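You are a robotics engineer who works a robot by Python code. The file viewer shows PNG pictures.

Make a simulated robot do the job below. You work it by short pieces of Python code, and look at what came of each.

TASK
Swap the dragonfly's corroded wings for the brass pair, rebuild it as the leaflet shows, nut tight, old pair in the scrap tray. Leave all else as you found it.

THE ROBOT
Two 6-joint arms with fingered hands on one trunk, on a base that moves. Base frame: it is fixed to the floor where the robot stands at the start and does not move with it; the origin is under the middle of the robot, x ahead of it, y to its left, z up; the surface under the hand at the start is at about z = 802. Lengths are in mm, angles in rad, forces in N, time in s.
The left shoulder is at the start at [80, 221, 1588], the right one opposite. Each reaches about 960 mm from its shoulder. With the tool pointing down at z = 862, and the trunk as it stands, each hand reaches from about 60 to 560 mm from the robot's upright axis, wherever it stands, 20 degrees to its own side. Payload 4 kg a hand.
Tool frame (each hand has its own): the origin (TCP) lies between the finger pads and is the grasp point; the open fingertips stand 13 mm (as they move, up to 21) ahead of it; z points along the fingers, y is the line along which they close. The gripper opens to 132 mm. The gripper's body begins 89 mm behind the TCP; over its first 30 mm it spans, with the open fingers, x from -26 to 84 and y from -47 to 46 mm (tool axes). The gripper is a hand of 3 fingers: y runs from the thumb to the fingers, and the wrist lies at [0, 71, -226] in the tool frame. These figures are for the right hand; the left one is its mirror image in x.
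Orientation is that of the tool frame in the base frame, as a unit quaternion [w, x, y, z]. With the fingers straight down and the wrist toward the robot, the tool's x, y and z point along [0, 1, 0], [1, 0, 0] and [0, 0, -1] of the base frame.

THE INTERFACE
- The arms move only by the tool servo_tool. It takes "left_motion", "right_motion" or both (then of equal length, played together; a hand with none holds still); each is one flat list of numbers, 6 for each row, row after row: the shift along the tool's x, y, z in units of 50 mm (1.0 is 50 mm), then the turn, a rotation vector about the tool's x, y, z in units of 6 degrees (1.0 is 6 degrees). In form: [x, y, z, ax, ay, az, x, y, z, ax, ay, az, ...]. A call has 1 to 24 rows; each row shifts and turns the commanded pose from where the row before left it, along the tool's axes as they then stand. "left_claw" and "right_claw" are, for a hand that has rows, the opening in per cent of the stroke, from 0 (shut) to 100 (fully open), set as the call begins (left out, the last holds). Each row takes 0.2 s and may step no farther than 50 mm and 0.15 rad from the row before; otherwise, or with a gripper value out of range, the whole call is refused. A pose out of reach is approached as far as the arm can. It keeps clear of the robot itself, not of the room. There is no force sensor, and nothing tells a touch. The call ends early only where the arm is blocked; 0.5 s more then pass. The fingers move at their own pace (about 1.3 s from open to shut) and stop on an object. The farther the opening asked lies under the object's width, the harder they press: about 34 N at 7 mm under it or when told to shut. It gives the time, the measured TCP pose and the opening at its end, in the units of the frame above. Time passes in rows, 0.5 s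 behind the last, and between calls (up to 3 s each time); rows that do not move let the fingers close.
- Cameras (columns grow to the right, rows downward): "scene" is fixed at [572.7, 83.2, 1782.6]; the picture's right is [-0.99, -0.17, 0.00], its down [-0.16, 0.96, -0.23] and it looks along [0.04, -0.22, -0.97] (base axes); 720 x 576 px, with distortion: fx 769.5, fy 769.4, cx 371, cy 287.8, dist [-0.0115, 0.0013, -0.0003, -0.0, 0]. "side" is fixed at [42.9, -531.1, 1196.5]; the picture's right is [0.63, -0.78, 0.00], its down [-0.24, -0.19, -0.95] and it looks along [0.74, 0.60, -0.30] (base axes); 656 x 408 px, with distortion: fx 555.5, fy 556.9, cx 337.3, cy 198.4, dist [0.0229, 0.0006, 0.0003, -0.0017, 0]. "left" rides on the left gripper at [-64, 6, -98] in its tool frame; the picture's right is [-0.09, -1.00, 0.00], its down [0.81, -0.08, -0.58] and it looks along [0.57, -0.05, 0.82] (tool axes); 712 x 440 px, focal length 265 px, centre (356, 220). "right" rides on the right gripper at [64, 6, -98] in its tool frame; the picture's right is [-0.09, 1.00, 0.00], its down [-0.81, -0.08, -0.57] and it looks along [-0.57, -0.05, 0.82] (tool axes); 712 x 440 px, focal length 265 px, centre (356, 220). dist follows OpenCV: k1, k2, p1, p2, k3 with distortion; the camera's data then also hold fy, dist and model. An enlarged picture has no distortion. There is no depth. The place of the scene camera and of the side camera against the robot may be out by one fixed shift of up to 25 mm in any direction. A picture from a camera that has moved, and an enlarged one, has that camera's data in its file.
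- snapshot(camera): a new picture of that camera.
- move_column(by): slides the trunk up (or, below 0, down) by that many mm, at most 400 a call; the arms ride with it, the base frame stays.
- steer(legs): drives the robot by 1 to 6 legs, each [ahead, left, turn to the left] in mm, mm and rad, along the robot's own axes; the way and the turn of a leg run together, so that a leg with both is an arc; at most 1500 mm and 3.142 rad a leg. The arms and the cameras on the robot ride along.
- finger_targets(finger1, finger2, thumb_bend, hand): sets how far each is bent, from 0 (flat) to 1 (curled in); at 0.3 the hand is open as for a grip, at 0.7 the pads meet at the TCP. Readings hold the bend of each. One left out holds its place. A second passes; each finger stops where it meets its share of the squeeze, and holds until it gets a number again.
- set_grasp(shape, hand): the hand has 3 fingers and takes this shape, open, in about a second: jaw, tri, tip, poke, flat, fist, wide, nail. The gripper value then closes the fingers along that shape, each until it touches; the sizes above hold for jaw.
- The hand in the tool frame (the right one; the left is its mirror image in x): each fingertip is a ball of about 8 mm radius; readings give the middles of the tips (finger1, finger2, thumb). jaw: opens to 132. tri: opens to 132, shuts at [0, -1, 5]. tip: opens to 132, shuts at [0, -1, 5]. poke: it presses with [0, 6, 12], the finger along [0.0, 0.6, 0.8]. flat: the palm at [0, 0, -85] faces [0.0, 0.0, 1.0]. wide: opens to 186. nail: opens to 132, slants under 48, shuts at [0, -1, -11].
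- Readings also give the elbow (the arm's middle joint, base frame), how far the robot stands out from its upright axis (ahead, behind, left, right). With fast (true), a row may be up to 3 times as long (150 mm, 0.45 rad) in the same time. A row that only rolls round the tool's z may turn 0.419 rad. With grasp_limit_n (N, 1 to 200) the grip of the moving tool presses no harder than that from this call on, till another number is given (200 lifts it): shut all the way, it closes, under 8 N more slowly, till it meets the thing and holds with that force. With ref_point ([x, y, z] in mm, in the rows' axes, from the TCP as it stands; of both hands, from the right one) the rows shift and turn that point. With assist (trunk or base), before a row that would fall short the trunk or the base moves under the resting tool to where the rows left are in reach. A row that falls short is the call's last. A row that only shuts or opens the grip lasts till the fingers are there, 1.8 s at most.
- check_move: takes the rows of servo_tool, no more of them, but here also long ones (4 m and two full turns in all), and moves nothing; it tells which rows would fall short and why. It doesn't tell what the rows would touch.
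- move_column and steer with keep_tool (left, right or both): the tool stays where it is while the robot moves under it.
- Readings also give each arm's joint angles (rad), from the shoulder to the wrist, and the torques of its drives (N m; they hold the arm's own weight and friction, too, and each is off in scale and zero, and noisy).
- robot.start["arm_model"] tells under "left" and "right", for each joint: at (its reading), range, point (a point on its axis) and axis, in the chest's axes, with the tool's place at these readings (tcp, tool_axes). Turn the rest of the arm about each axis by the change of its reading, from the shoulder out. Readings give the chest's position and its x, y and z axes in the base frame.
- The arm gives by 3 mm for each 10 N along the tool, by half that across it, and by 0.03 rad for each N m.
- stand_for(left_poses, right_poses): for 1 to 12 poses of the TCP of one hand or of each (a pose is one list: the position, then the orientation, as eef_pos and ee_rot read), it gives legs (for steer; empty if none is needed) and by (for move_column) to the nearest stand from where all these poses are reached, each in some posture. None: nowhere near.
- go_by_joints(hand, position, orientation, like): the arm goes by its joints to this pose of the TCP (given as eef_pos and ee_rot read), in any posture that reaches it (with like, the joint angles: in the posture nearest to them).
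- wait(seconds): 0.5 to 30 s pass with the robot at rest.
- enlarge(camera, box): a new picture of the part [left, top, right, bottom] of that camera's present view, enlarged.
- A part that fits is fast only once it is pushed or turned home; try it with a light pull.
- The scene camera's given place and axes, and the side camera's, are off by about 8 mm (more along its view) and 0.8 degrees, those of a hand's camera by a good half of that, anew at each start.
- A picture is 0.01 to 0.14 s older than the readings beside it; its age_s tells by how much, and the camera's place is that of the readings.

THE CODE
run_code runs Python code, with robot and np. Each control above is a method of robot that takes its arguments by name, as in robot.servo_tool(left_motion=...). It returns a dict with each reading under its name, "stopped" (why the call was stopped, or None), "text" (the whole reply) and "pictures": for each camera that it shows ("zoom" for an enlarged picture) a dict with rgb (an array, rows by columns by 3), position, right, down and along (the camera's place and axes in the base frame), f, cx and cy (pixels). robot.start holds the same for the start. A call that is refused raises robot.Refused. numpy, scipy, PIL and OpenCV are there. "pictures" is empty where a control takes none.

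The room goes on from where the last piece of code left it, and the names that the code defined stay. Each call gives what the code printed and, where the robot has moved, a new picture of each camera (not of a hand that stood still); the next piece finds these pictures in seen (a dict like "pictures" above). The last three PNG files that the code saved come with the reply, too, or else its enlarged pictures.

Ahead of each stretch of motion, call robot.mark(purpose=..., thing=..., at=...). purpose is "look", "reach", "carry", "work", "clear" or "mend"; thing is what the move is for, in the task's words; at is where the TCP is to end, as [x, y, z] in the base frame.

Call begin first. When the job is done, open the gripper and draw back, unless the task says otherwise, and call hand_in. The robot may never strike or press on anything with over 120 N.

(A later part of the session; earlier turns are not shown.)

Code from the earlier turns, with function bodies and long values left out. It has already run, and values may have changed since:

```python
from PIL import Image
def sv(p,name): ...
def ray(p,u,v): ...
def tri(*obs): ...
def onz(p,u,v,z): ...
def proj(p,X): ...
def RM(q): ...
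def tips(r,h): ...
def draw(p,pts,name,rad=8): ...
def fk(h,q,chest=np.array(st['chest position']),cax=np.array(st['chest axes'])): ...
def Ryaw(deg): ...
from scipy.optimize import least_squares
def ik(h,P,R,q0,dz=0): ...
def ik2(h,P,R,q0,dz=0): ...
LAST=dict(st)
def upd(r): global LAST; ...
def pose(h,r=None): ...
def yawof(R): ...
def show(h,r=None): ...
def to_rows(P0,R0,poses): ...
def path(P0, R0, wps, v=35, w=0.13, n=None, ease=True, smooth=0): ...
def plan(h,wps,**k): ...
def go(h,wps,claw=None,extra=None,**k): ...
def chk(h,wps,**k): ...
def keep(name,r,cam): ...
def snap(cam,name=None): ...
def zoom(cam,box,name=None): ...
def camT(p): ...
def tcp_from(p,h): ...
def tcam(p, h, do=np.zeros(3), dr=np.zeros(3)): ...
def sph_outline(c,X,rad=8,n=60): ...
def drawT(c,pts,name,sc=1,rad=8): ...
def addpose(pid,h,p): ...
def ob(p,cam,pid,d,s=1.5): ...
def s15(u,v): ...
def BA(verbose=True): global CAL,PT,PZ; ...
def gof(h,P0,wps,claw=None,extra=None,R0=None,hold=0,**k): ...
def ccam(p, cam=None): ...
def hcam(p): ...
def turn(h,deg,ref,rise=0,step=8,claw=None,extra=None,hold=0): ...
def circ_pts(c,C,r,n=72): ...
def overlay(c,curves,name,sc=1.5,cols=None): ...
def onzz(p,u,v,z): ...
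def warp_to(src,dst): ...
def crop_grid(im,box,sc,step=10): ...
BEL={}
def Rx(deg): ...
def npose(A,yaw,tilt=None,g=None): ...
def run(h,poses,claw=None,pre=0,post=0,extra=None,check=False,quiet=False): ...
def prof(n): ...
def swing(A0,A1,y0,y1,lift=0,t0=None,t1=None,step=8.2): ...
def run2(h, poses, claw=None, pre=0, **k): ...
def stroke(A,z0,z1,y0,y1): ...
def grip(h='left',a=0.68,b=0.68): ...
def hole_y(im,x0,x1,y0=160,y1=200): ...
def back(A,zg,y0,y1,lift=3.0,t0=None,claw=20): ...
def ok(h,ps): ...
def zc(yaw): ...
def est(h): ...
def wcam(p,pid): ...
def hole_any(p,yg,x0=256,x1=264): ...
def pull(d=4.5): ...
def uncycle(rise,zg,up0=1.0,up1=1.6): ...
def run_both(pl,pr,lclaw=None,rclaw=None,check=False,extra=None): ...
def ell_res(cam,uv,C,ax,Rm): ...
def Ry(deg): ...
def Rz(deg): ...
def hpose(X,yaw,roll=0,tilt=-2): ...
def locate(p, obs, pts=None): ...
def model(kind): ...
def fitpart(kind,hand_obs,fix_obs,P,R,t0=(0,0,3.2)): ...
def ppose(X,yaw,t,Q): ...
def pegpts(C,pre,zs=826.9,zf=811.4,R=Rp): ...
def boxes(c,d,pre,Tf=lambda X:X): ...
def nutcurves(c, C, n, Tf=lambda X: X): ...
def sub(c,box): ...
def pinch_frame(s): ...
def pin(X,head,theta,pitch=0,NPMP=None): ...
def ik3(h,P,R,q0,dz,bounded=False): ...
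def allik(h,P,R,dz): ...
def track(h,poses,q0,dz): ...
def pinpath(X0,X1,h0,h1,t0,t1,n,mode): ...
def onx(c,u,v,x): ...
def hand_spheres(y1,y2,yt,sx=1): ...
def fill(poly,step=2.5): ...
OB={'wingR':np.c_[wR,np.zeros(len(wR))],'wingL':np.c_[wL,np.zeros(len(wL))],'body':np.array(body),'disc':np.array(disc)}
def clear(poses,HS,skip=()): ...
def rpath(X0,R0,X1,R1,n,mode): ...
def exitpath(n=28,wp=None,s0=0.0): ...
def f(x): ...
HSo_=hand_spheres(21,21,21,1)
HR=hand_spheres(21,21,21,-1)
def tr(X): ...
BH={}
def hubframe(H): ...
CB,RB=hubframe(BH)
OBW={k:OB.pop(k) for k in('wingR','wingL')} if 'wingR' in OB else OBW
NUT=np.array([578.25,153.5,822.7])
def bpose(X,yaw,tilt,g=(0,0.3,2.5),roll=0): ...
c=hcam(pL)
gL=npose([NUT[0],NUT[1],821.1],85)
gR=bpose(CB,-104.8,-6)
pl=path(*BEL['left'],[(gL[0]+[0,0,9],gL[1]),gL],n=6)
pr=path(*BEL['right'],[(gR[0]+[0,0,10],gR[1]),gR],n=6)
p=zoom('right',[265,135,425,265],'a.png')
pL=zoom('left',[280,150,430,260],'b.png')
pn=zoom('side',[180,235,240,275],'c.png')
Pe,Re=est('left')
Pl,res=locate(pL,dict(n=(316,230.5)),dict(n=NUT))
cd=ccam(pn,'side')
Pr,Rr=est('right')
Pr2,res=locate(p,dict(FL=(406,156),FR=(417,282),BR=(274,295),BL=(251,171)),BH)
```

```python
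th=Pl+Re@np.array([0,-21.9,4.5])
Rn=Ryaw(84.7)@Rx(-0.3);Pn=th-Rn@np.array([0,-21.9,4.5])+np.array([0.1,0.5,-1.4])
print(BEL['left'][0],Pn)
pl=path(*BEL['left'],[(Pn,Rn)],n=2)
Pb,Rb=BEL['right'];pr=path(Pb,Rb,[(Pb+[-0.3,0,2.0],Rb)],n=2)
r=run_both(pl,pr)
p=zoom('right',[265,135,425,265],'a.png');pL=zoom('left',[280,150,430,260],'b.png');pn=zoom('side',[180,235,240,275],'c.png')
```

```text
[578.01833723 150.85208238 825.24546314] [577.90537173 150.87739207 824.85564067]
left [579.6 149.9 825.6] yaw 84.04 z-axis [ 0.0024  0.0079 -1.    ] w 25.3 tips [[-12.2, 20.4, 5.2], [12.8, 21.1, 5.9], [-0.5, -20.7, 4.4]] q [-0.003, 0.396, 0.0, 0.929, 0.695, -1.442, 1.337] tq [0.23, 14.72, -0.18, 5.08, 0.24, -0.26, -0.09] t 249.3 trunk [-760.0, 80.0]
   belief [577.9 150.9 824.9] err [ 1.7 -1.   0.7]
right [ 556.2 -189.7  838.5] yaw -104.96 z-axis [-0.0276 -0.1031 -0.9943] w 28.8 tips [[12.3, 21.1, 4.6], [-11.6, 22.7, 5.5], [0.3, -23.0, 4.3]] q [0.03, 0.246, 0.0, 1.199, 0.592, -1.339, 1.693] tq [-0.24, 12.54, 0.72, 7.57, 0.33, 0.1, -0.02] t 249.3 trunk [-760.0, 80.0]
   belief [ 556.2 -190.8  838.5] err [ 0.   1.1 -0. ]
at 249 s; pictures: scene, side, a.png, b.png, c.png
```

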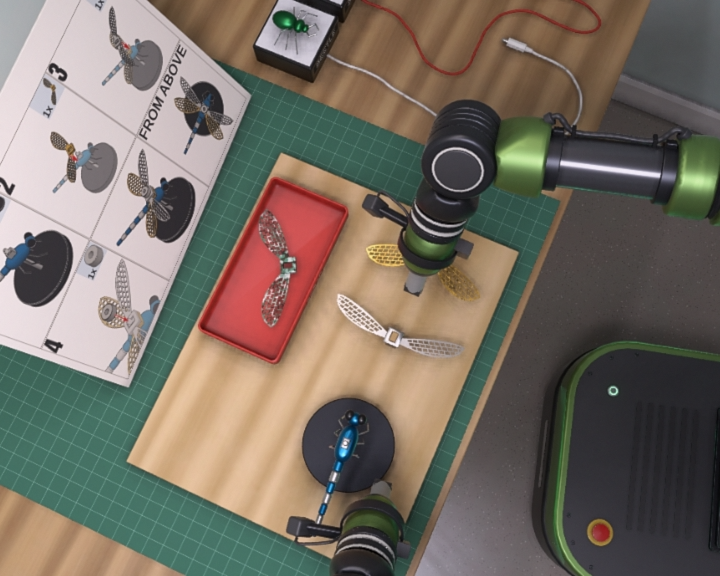

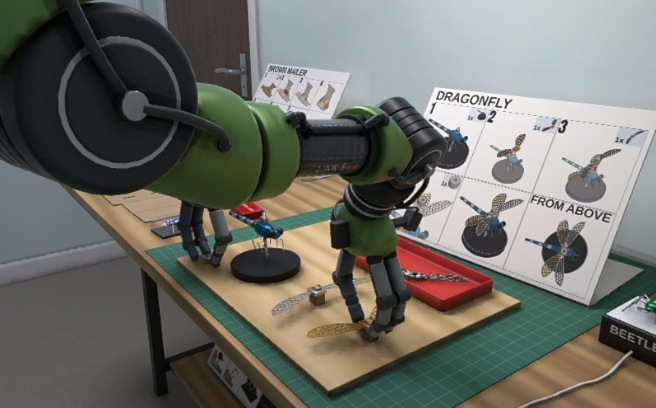

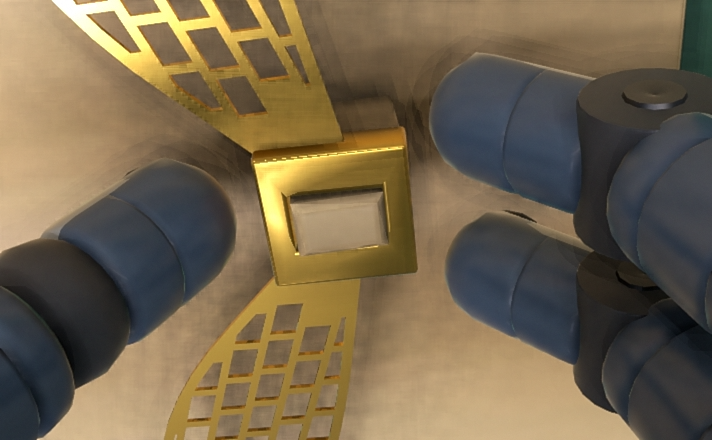

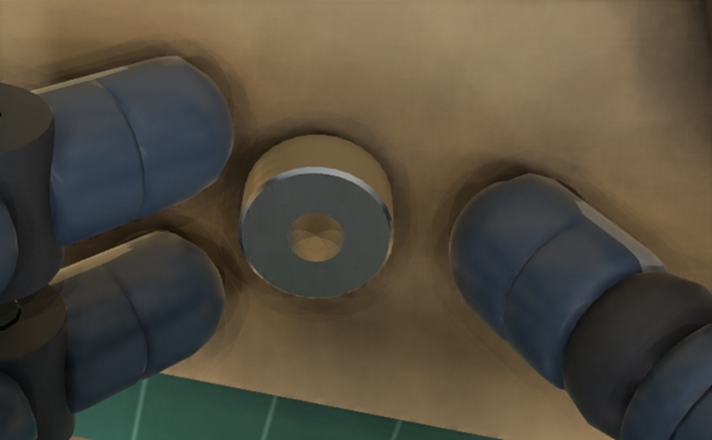

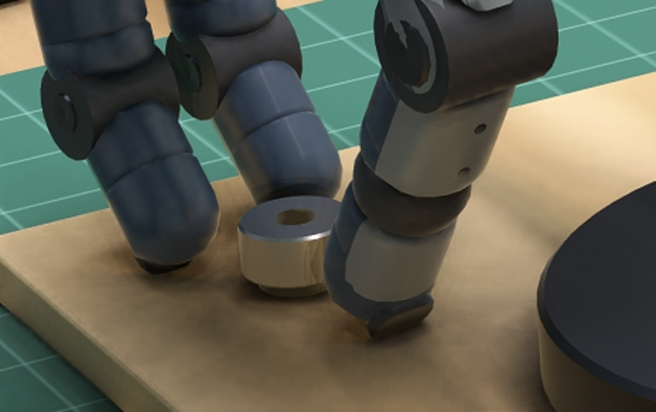

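```python
r=grip('left',0.68,0.68);print(LAST['left_bend'])
pL=zoom('left',[280,150,430,260],'b.png');pn=zoom('side',[180,235,240,275],'c.png')
```

```text
left [577.2 147.9 828. ] yaw 84.04 z-axis [ 2.e-03 -1.e-04 -1.e+00] w 17.1 tips [[-11.9, 11.9, 5.4], [12.1, 16.4, 5.6], [-0.3, -18.3, 5.6]] q [-0.003, 0.398, 0.0, 0.929, 0.702, -1.445, 1.335] tq [2.47, 13.78, 0.15, 4.65, -0.9, 0.18, -0.08] t 250.1 trunk [-760.0, 80.0]
[0.68, 0.64, 0.66]
at 250 s; pictures: scene, left, side, b.png, c.png
```

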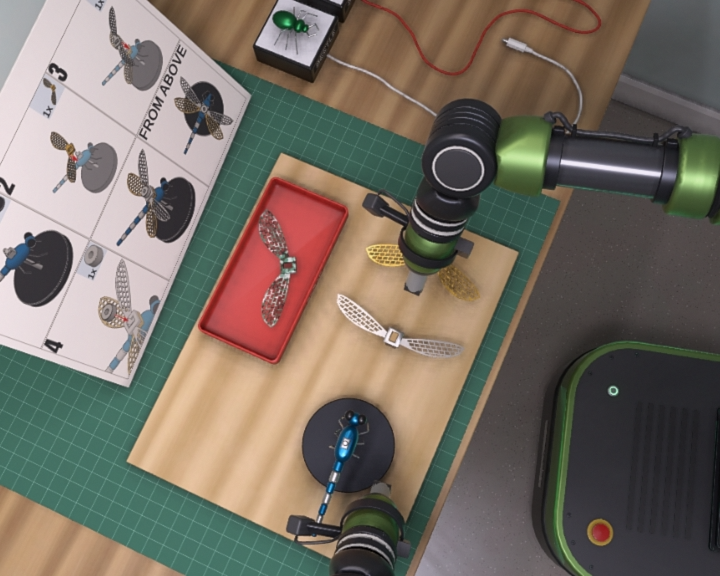

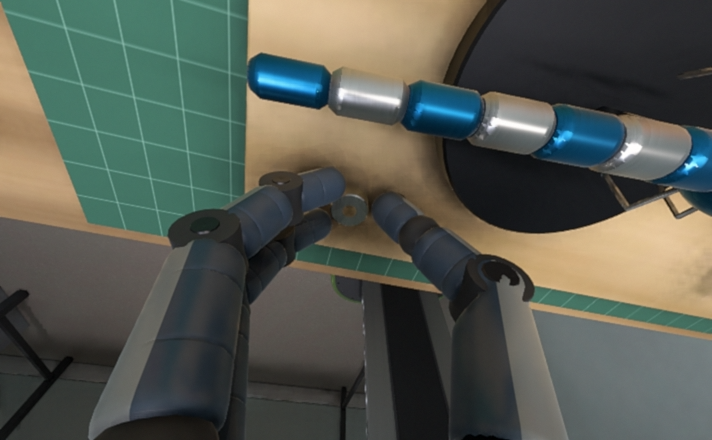

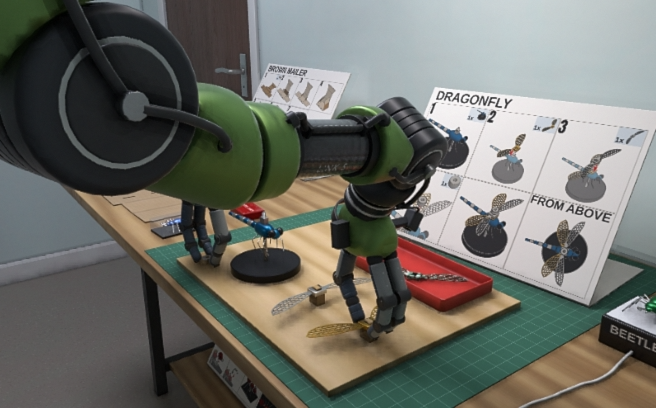

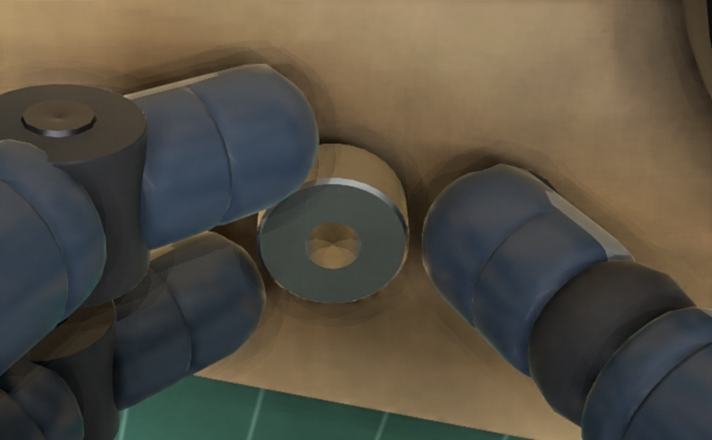

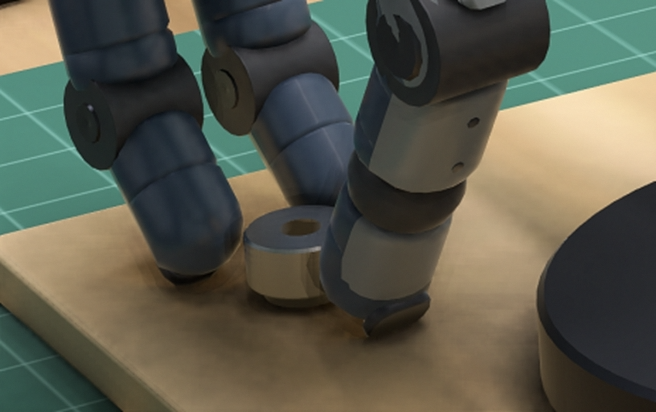

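```python
P,R=BEL['left']
r=run('left',[(P+[0,0,0.5],R),(P+[0,0,1.0],R),(P+[0,0,1.5],R)]);print(LAST['left_bend'])
pL=zoom('left',[280,150,430,260],'b.png');pn=zoom('side',[180,235,240,275],'c.png')
```

```text
left [577.4 149.1 827.2] yaw 84.16 z-axis [ 0.  0. -1.] w 16.3 tips [[-11.9, 11.2, 5.5], [12.1, 16.4, 5.6], [-0.3, -18.3, 5.6]] q [-0.003, 0.396, 0.0, 0.934, 0.7, -1.447, 1.337] tq [1.55, 14.5, 0.41, 5.22, -0.59, 0.02, 0.01] t 251.1 trunk [-760.0, 80.0]
   belief [577.9 150.9 826.4] err [-0.5 -1.8  0.8]
[0.68, 0.64, 0.67]
at 251 s; pictures: scene, side, b.png, c.png
```

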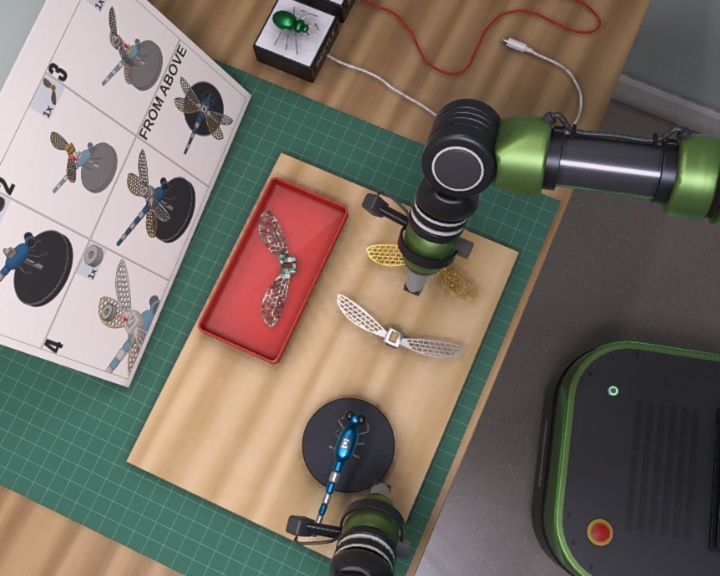

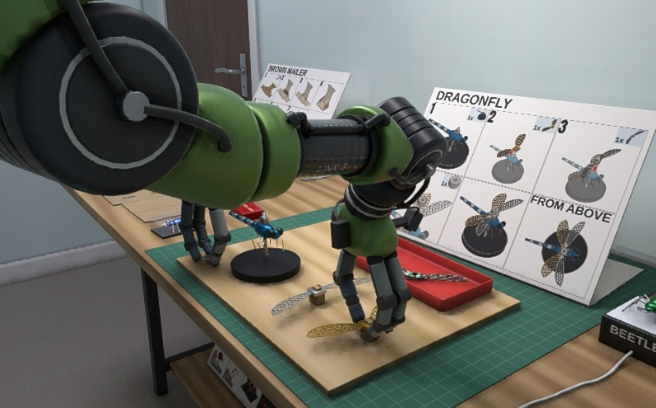

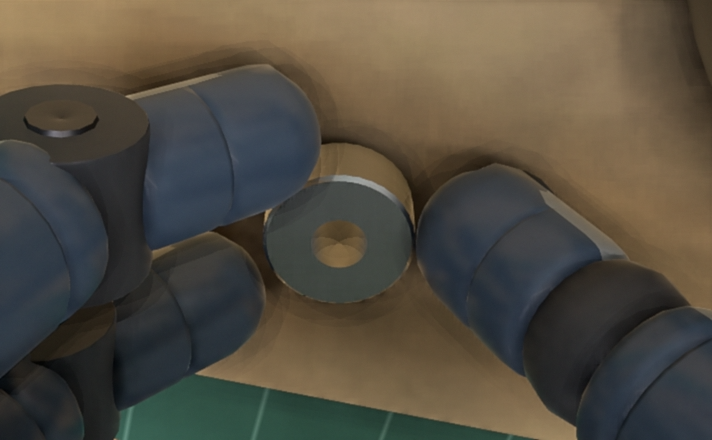

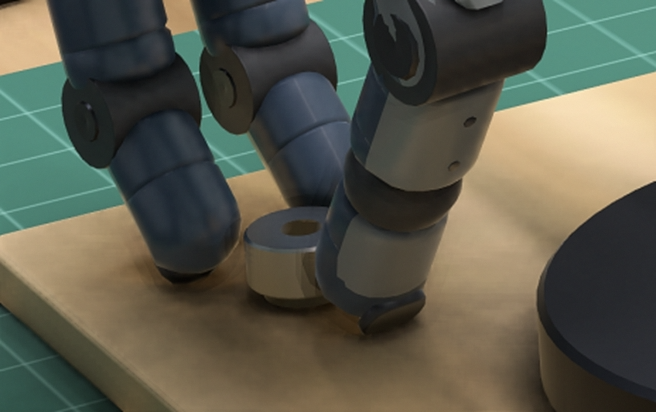

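```python
r=upd(robot.finger_targets(finger1=0.685,finger2=0.685,thumb_bend=0.68,hand='left'));show('left');print(LAST['left_bend'])
pL=zoom('left',[280,150,430,260],'b.png');pn=zoom('side',[180,235,240,275],'c.png')
```

```text
left [579.3 150.4 827.5] yaw 84.15 z-axis [ 4.e-04  8.e-03 -1.e+00] w 9.7 tips [[-12.3, 8.3, 4.7], [13.0, 14.4, 6.6], [-0.1, -13.0, 4.8]] q [-0.005, 0.394, 0.0, 0.934, 0.691, -1.445, 1.339] tq [-0.22, 15.61, 0.11, 5.58, 0.55, -0.19, -0.03] t 252.4 trunk [-760.0, 80.0]
[0.7, 0.66, 0.68]
at 252 s; pictures: scene, left, side, b.png, c.png
```

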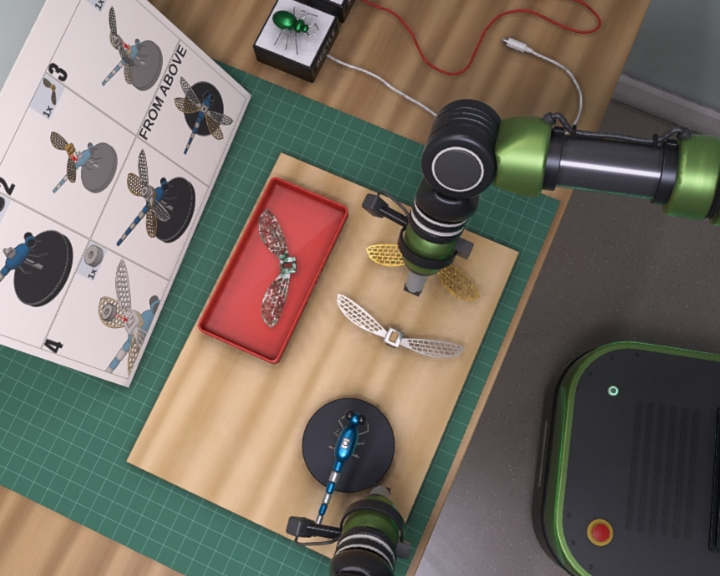

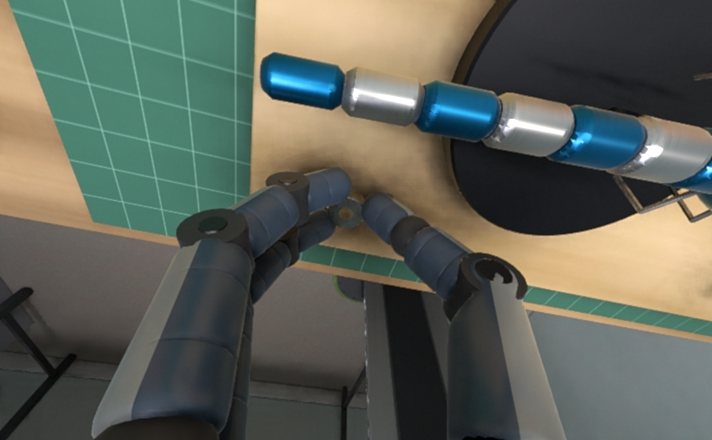

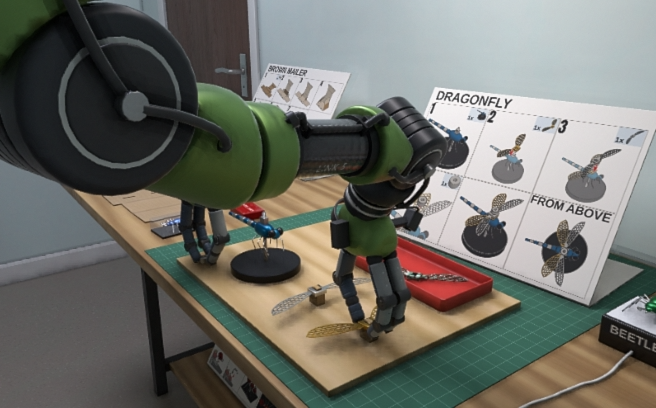

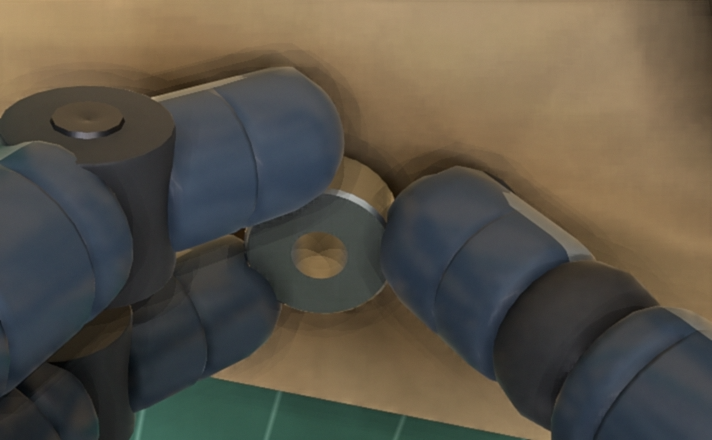

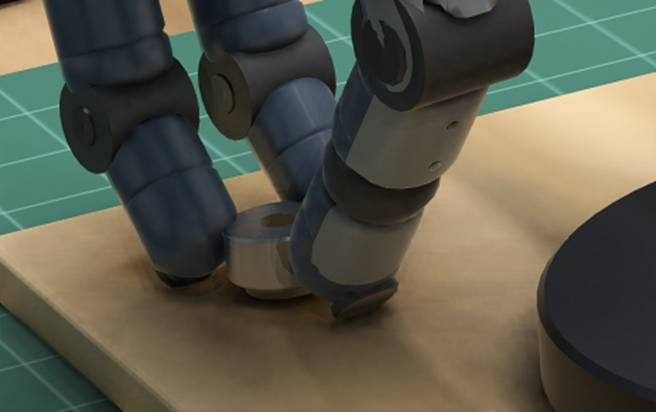

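```python
P,R=BEL['left']
robot.mark(purpose='carry',thing='nut',at=[584,181,828])
r=run('left',[(P+[0,0,1.5],R),(P+[0,0,3.5],R),(P+[0,0,5.5],R)]);print(LAST['left_bend'])
pL=zoom('left',[280,150,430,260],'b.png');pn=zoom('side',[180,235,240,275],'c.png')
```

```text
left [577.5 150.2 831.1] yaw 84.16 z-axis [ 3.e-04  6.e-03 -1.e+00] w 13.4 tips [[-11.3, 14.9, 7.1], [13.0, 14.4, 6.6], [0.6, -12.1, 3.7]] q [-0.003, 0.387, 0.0, 0.96, 0.693, -1.459, 1.351] tq [0.22, 16.48, 0.04, 6.94, 0.49, -0.14, 0.01] t 253.5 trunk [-760.0, 80.0]
   belief [577.9 150.9 831.9] err [-0.4 -0.7 -0.8]
[0.66, 0.66, 0.69]
at 253 s; pictures: scene, left, side, b.png, c.png
```

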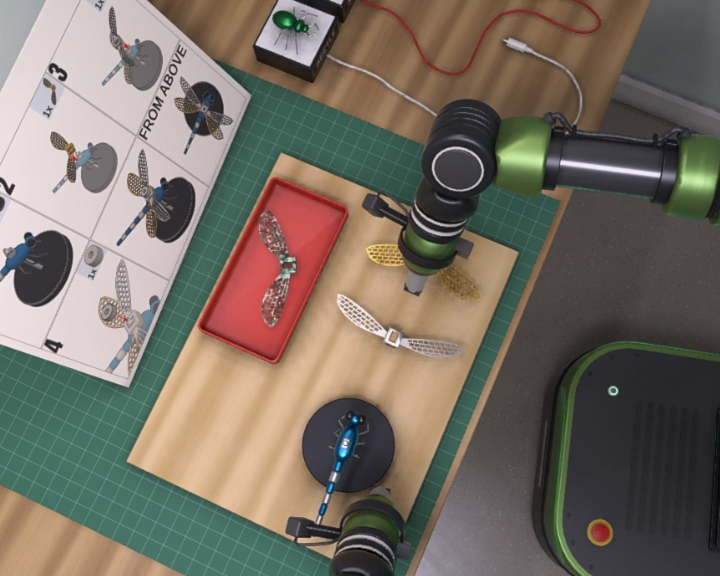

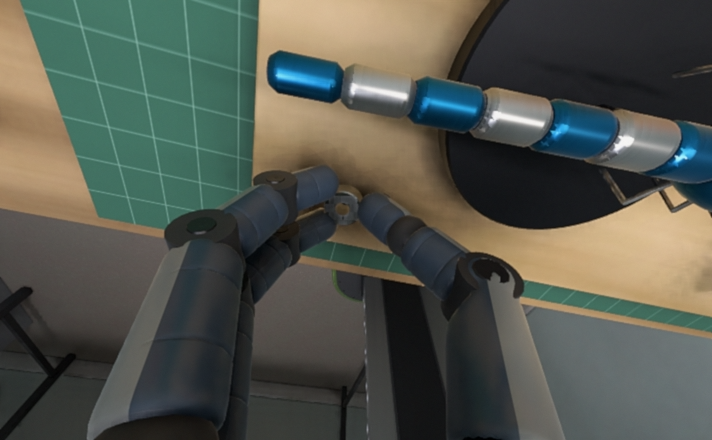

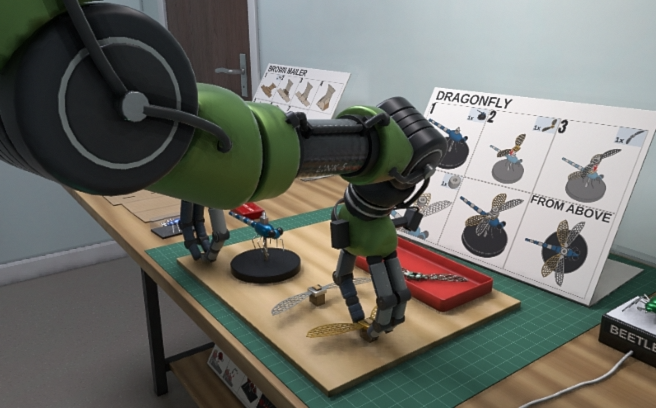

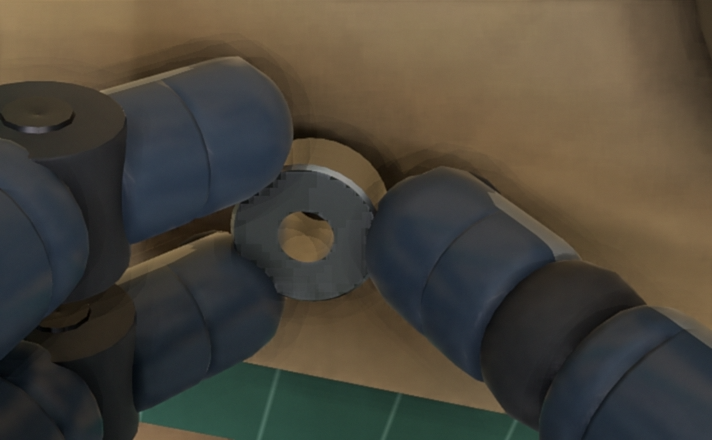

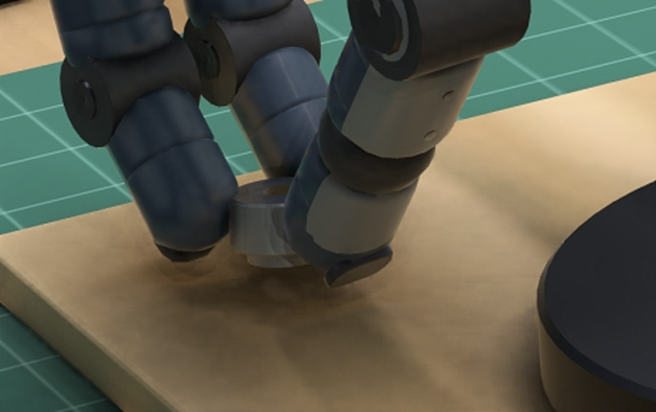

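```python
pA=zoom('left',[315,180,375,235],'a.png');pB=zoom('side',[195,245,222,265],'b.png')
for nm in('a.png',):
    im=pA['rgb'].astype(float);im=np.clip((im/255)**0.7*300,0,255).astype(np.uint8);Image.fromarray(im).save('a.png')
    im=pB['rgb'].astype(float);im=np.clip((im/255)**0.7*300,0,255).astype(np.uint8);Image.fromarray(im).save('b.png')
```

```text
at 253 s; pictures: a.png, b.png
```

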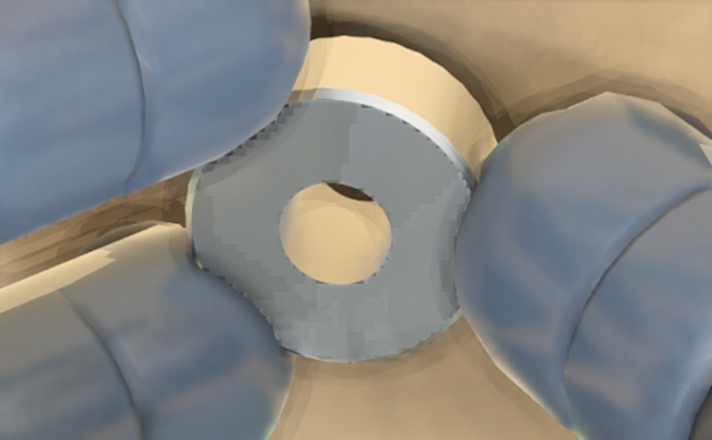

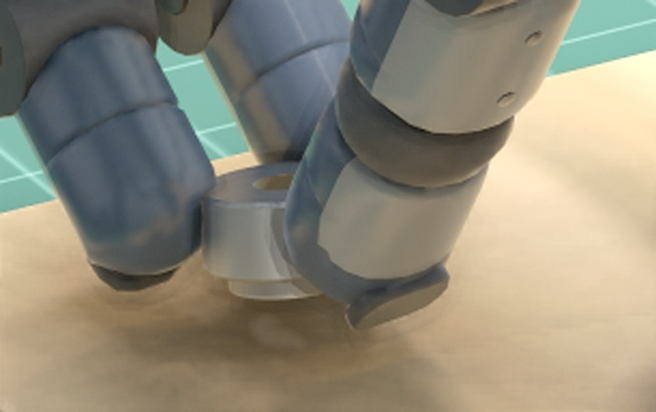

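```python
def ringd(c,Tf,C,n,d,r,pts):
    n=n/np.linalg.norm(n);a=np.cross(n,[0,1,0.1]);a/=np.linalg.norm(a);b=np.cross(n,a);t=np.linspace(0,2*np.pi,361)
    X=Tf(C+n*d+r*(np.cos(t)[:,None]*a+np.sin(t)[:,None]*b))-np.array(c['position'])
    z=X@np.array(c['along']);U=np.c_[c['cx']+c['f']*(X@np.array(c['right']))/z,c['cy']+c['f']*(X@np.array(c['down']))/z]
    out=[];cen=U[:-1].mean(0)
    for q in np.array(pts,float):
        i=np.argmin(((U[:-1]-q)**2).sum(1));tg=U[i+1]-U[i-1 if i else -2];nn=np.array([tg[1],-tg[0]])/np.linalg.norm(tg)
        if nn@(U[i]-cen)<0: nn=-nn
        out.append((q-U[i])@nn)
    return out
def fitnut(hobs,sobs,P,R,x0=(0,3,4.5,0,0)):
    # C: centre of the top face in the tool frame; n: axis, pointing down
    def f(x):
        n=np.array([x[3],x[4],1.]);r=[]
        for p,L,s in hobs:
            for d,rr,pts in L: r+=list(np.array(ringd(hcam(p),lambda X:X,x[:3],n,d,rr,pts))/s)
        for c,L,s in sobs:
            for d,rr,pts in L: r+=list(np.array(ringd(c,lambda X:P+x[5:8]+X@R.T,x[:3],n,d,rr,pts))/s)
        return np.r_[r,x[5:8]/.6]
    s=least_squares(f,np.r_[x0,0,0,0],diff_step=None,x_scale=[1,1,1,.05,.05,1,1,1],loss='soft_l1')
    sd=np.sqrt(np.diag(np.linalg.inv(s.jac.T@s.jac)))
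    n=np.array([s.x[3],s.x[4],1]);n/=np.linalg.norm(n)
    print('top',s.x[:3].round(2),'tilt deg',np.degrees(s.x[3:5]).round(1),'sd',sd[:3].round(2),np.degrees(sd[3:5]).round(1),'dP',s.x[5:].round(2),'rms',np.sqrt((s.fun**2).mean()).round(2))
    return s.x[:3],n,P+s.x[5:8]
Pe,Re=est('left')
H=[(0,8.35,[(300,100),(330,98),(360,104),(400,117),(440,147),(465,178),(310,357),(350,362),(400,353),(440,332),(193,230),(195,200)]),(0,3.25,[(279,232),(335,284),(392,235),(330,181)]),(8.3,9,[(320,39),(350,36),(400,45),(450,73),(480,108),(496,140)]),(.7,9,[(330,88),(370,95),(420,117),(455,148),(186,215)])]
S=[(8.3,9,[(205,265),(225,277),(260,281),(290,278)]),(11,6.6,[(230,291),(255,299),(290,299),(320,295)]),(0,8.35,[(215,198),(250,203),(283,203),(225,173),(260,165),(295,161)]),(4,9,[(202,225)])]
NT,NN,Pf=fitnut([(pA,H,2)],[(ccam(pB,'side'),S,2)],Pe,Re);print(Pe,Pf,Pf+Re@NT)
fitnut([(pA,H,2)],[],Pe,Re)
c=hcam(pA);overlay(dict(c,rgb=np.array(Image.open('a.png'))),nutcurves(c,NT+11*NN,NN),'c.png')
c=ccam(pB,'side');overlay(dict(c,rgb=np.array(Image.open('b.png'))),nutcurves(c,NT+11*NN,NN,lambda X:Pf+Re@X),'d.png')
```

```text
top [-0.06  4.25  3.15] tilt deg [ 5.5 -6.7] sd [0.24 0.05 0.41] [0.6 0.7] dP [-0.51  0.01 -1.17] rms 0.9
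[577.42583986 150.117922   831.84269646] [576.91677118 150.13155643 830.67462594] [577.41341821 154.37449131 827.55404226]
top [-0.23  4.29  2.9 ] tilt deg [ 6.2 -7.6] sd [0.24 0.06 0.41] [0.7 1.1] dP [0. 0. 0.] rms 0.94
at 253 s; pictures: c.png, d.png
```

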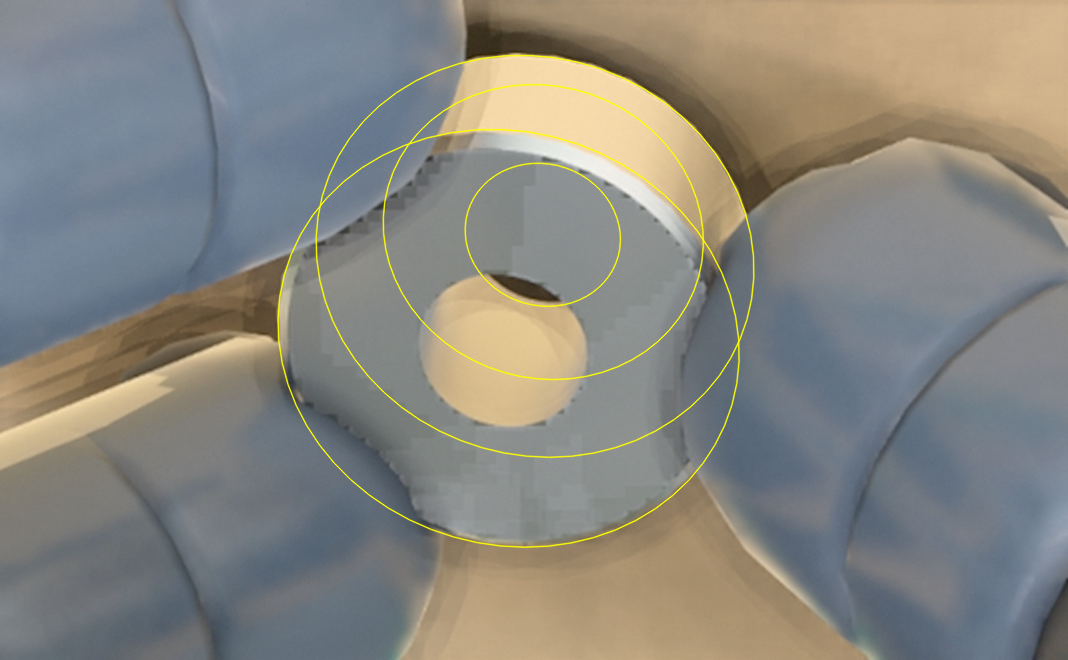

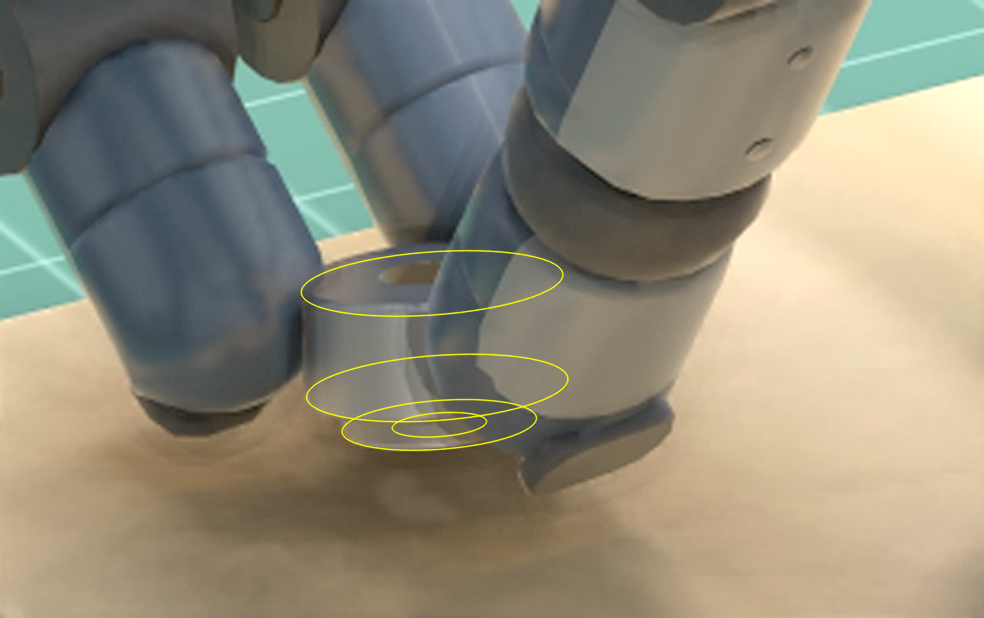

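```python
P,R=BEL['left'];tg=(P+[7,27,0],R)
OB.update(OBW);print(clear([tg],hand_spheres(15,15,12,1)))
for k in OBW: OB.pop(k)
a=tg[0]+hand_spheres(15,15,12,1)[:,:3]@R.T;Pq,Rq=hpose([620,57.5,896.3],-100.1);b=Pq+HR[:,:3]@Rq.T
print((np.linalg.norm(a[:,None]-b[None],axis=2)-HSo_[:,3,None]-HR[None,:,3]).min())
robot.mark(purpose='carry',thing='nut',at=tg[0].tolist())
r=run('left',path(P,R,[tg],n=5))
pL=zoom('left',[315,180,375,235],'b.png');p=zoom('right',[265,135,425,265],'a.png')
Pr,Rr=est('right');p['P']=Pr
Pr2,res=locate(p,dict(FL=(405,147),FR=(417,272),BR=(276,285),BL=(253,162)),BH);print('right',Pr,Pr2,res,'hub in tool',Rr.T@(CB-Pr2))
```

```text
{'body': (31.0, 0, 17), 'disc': (43.0, 0, 15), 'wingR': (22.9, 0, 17), 'wingL': (74.0, 0, 18), 'board': (5.0, 0, 6)}
21.587058009641638
left [585.  177.1 831.5] yaw 84.16 z-axis [ 3.e-04  6.e-03 -1.e+00] w 12.8 tips [[-12.0, 13.9, 7.4], [13.0, 14.4, 6.6], [0.0, -11.4, 5.8]] q [0.049, 0.419, 0.0, 0.909, 0.686, -1.477, 1.299] tq [0.38, 18.35, -0.15, 6.46, 0.41, -0.04, -0.06] t 255.1 trunk [-760.0, 80.0]
   belief [584.9 177.9 831.9] err [ 0.1 -0.8 -0.4]
right [ 557.15042106 -189.61015124  837.26235865] [ 556.78196112 -191.14296979  836.87801284] [-0.4  1.3 -0.5  0.2  3.7  0.  -2.  -1.6 -0.5 -2.2 -0.5] hub in tool [-0.35718489  0.03180324  2.84771708]
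at 255 s; pictures: scene, left, side, b.png, a.png
```

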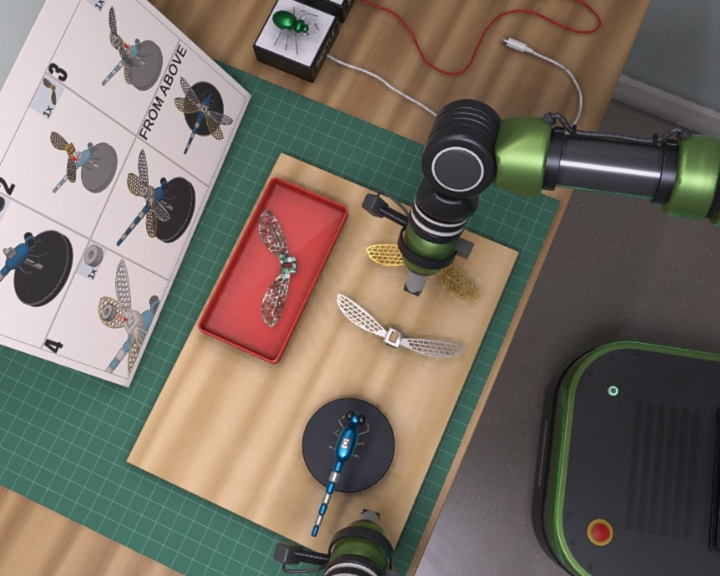

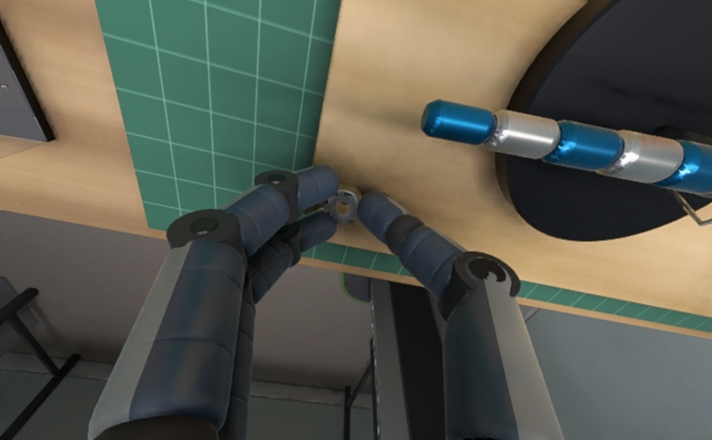

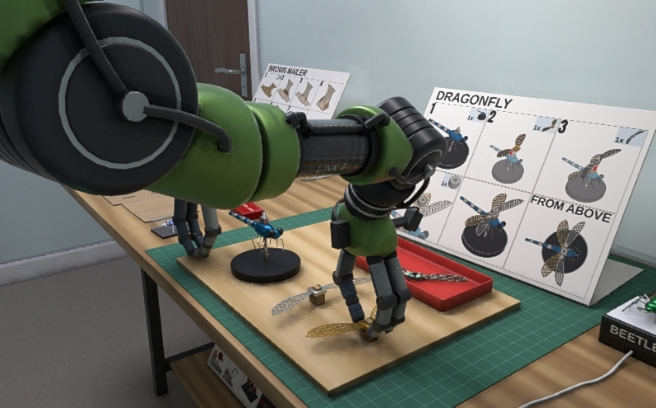

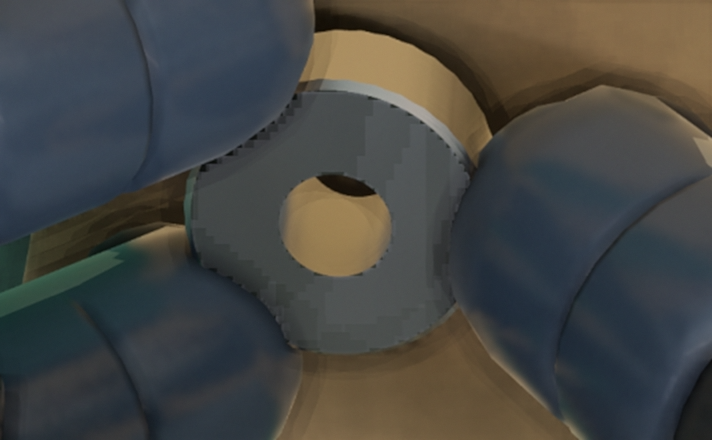

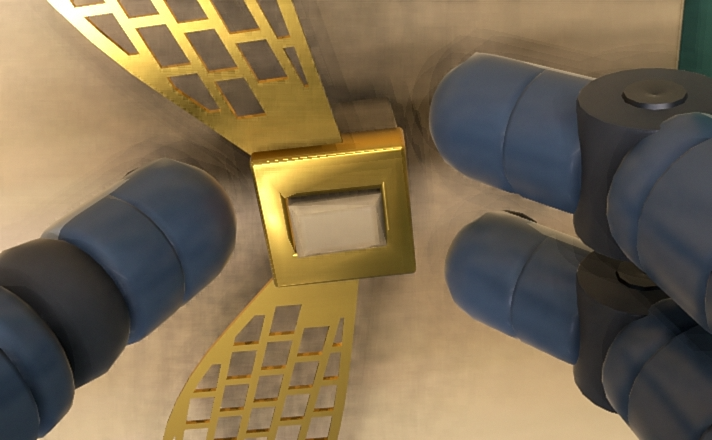

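```python
BEL['right']=(np.array([556.8,-190.9,836.9]),Rr)
robot.mark(purpose='reach',thing='brass wings',at=BEL['right'][0].tolist())
r=run('right',[BEL['right']],claw=0,extra=dict(grasp_limit_n=12))
p=zoom('right',[265,135,425,265],'a.png')
P,R=BEL['right']
robot.mark(purpose='carry',thing='brass wings',at=[620,58,900])
r=run('right',[(P+[0,0,1.5],R),(P+[0,0,3.2],R),(P+[0,0,5],R)])
p=zoom('right',[265,135,425,265],'b.png');pL=zoom('left',[315,180,375,235],'c.png')
```

```text
right [ 556.8 -190.   837. ] yaw -104.96 z-axis [-0.0276 -0.1031 -0.9943] w 17.6 tips [[12.3, 16.0, 5.0], [-11.8, 17.2, 5.2], [-0.5, -15.2, 3.4]] q [0.03, 0.246, 0.0, 1.201, 0.592, -1.34, 1.693] tq [-0.63, 12.63, 0.68, 7.54, 0.27, 0.02, 0.06] t 256.4 trunk [-760.0, 80.0]
   belief [ 556.8 -190.9  836.9] err [0.  0.9 0.1]
right [ 557.3 -189.1  843.8] yaw -104.96 z-axis [-0.0276 -0.1031 -0.9943] w 17.6 tips [[12.3, 16.0, 5.0], [-11.8, 17.2, 5.2], [-0.5, -15.2, 3.4]] q [0.03, 0.243, 0.0, 1.222, 0.588, -1.354, 1.702] tq [-0.19, 11.79, 0.79, 7.44, 0.34, -0.04, 0.09] t 257.4 trunk [-760.0, 80.0]
   belief [ 556.8 -190.9  841.9] err [0.5 1.8 1.9]
at 257 s; pictures: scene, right, side, a.png, b.png, c.png
```

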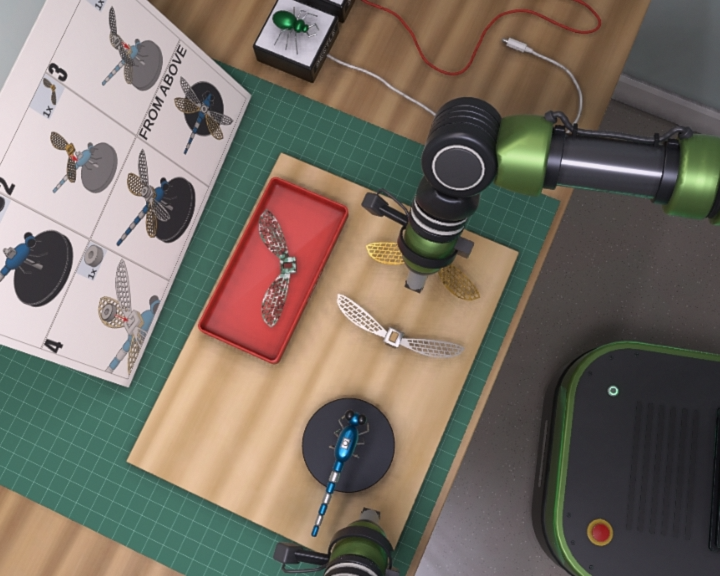

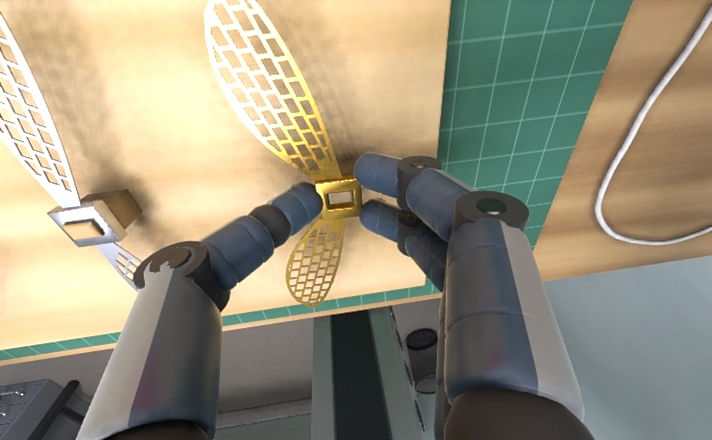

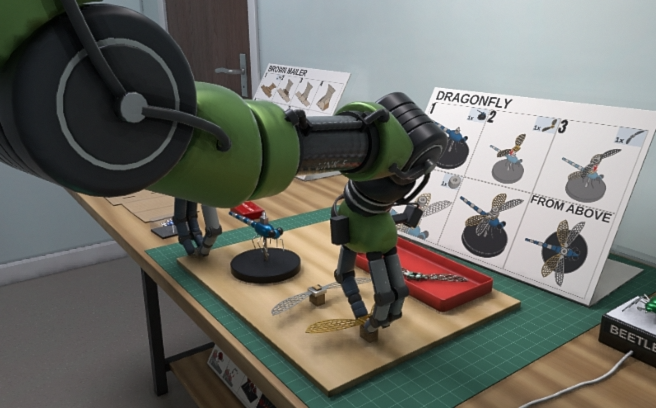

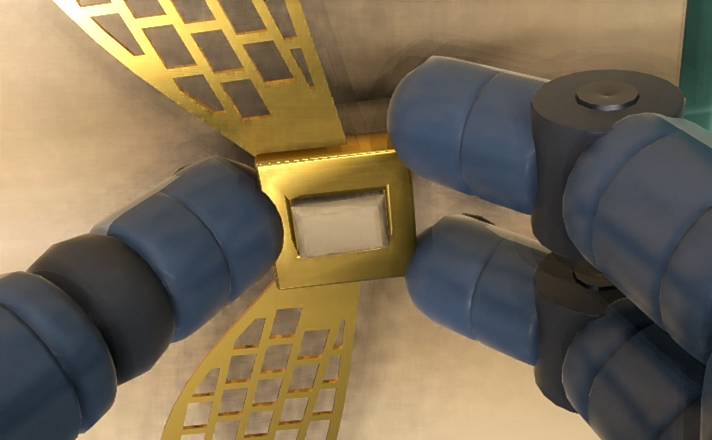

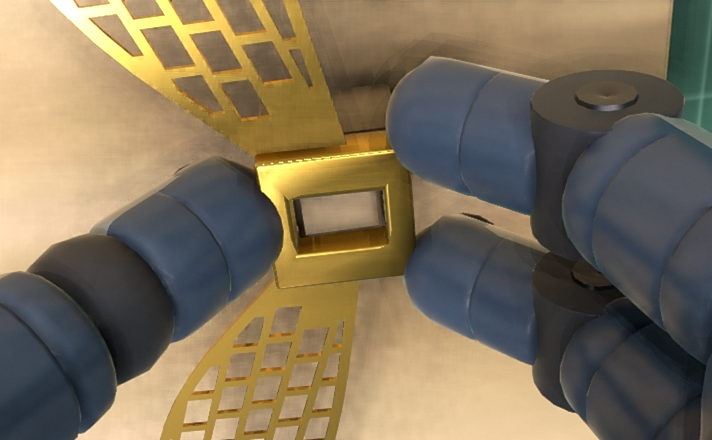

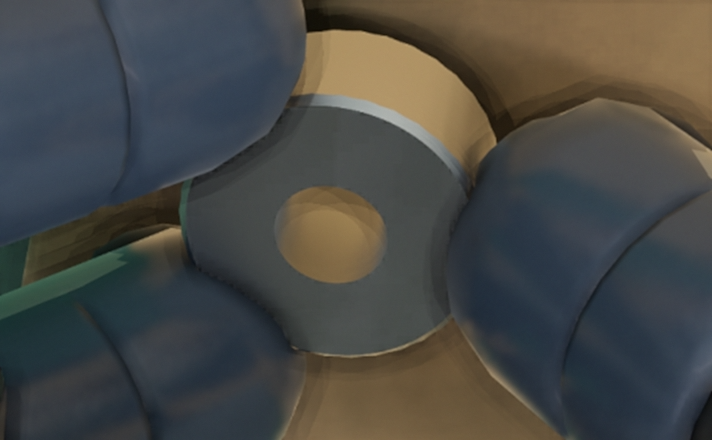

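```python
P,R=BEL['right']
STUD=np.array([619.95,57.5,909.4])
tg=bpose([STUD[0],STUD[1],919.5],-100.1,-1.5,g=(-0.3,0,2.5))
ps=[(P+[0,0,4],R),(P+[0,0,12],R)]+path(P+[0,0,12],R,[bpose([566,-150,890],-104,-5),bpose([608,10,932],-100.5,-2),(tg[0]+[0,-2,7],tg[1]),tg],v=22,smooth=1)
print(len(ps),clear(ps,hand_spheres(16,16,15,-1)),track('right',ps,LAST['right_joint angles'],-80)[1])
if ok('right',ps):
    r=run('right',ps)
    p=zoom('right',[265,135,425,265],'a.png');pz=zoom('side',[210,175,310,240],'b.png');ps_=zoom('scene',[260,420,410,510],'c.png');ph=zoom('right',[270,240,370,320]);pL=zoom('left',[315,180,375,235])
```

```text
17 {'body': (7.0, 16, 14), 'disc': (81.5, 16, 6), 'board': (18.3, 0, 19)} {'cost': np.float64(0.0), 'margin': np.float64(0.59), 'sing': np.float64(1.18), 'elb': np.float64(0.94), 'step': np.float64(0.07)}
every row is in reach
right [620.1  59.  925.3] yaw -100.10 z-axis [-0.0018 -0.0199 -0.9998] w 16.7 tips [[12.3, 16.0, 5.0], [-11.8, 17.2, 5.2], [0.5, -16.5, 3.8]] q [-0.387, 0.543, 0.0, 0.991, 0.604, -1.196, 2.004] tq [-0.88, 18.51, 0.83, 7.19, 0.47, 0.39, -0.05] t 261.2 trunk [-760.0, 80.0]
   belief [620.3  57.5 922. ] err [-0.2  1.5  3.3]
at 261 s; pictures: scene, right, side, a.png, b.png, c.png
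```

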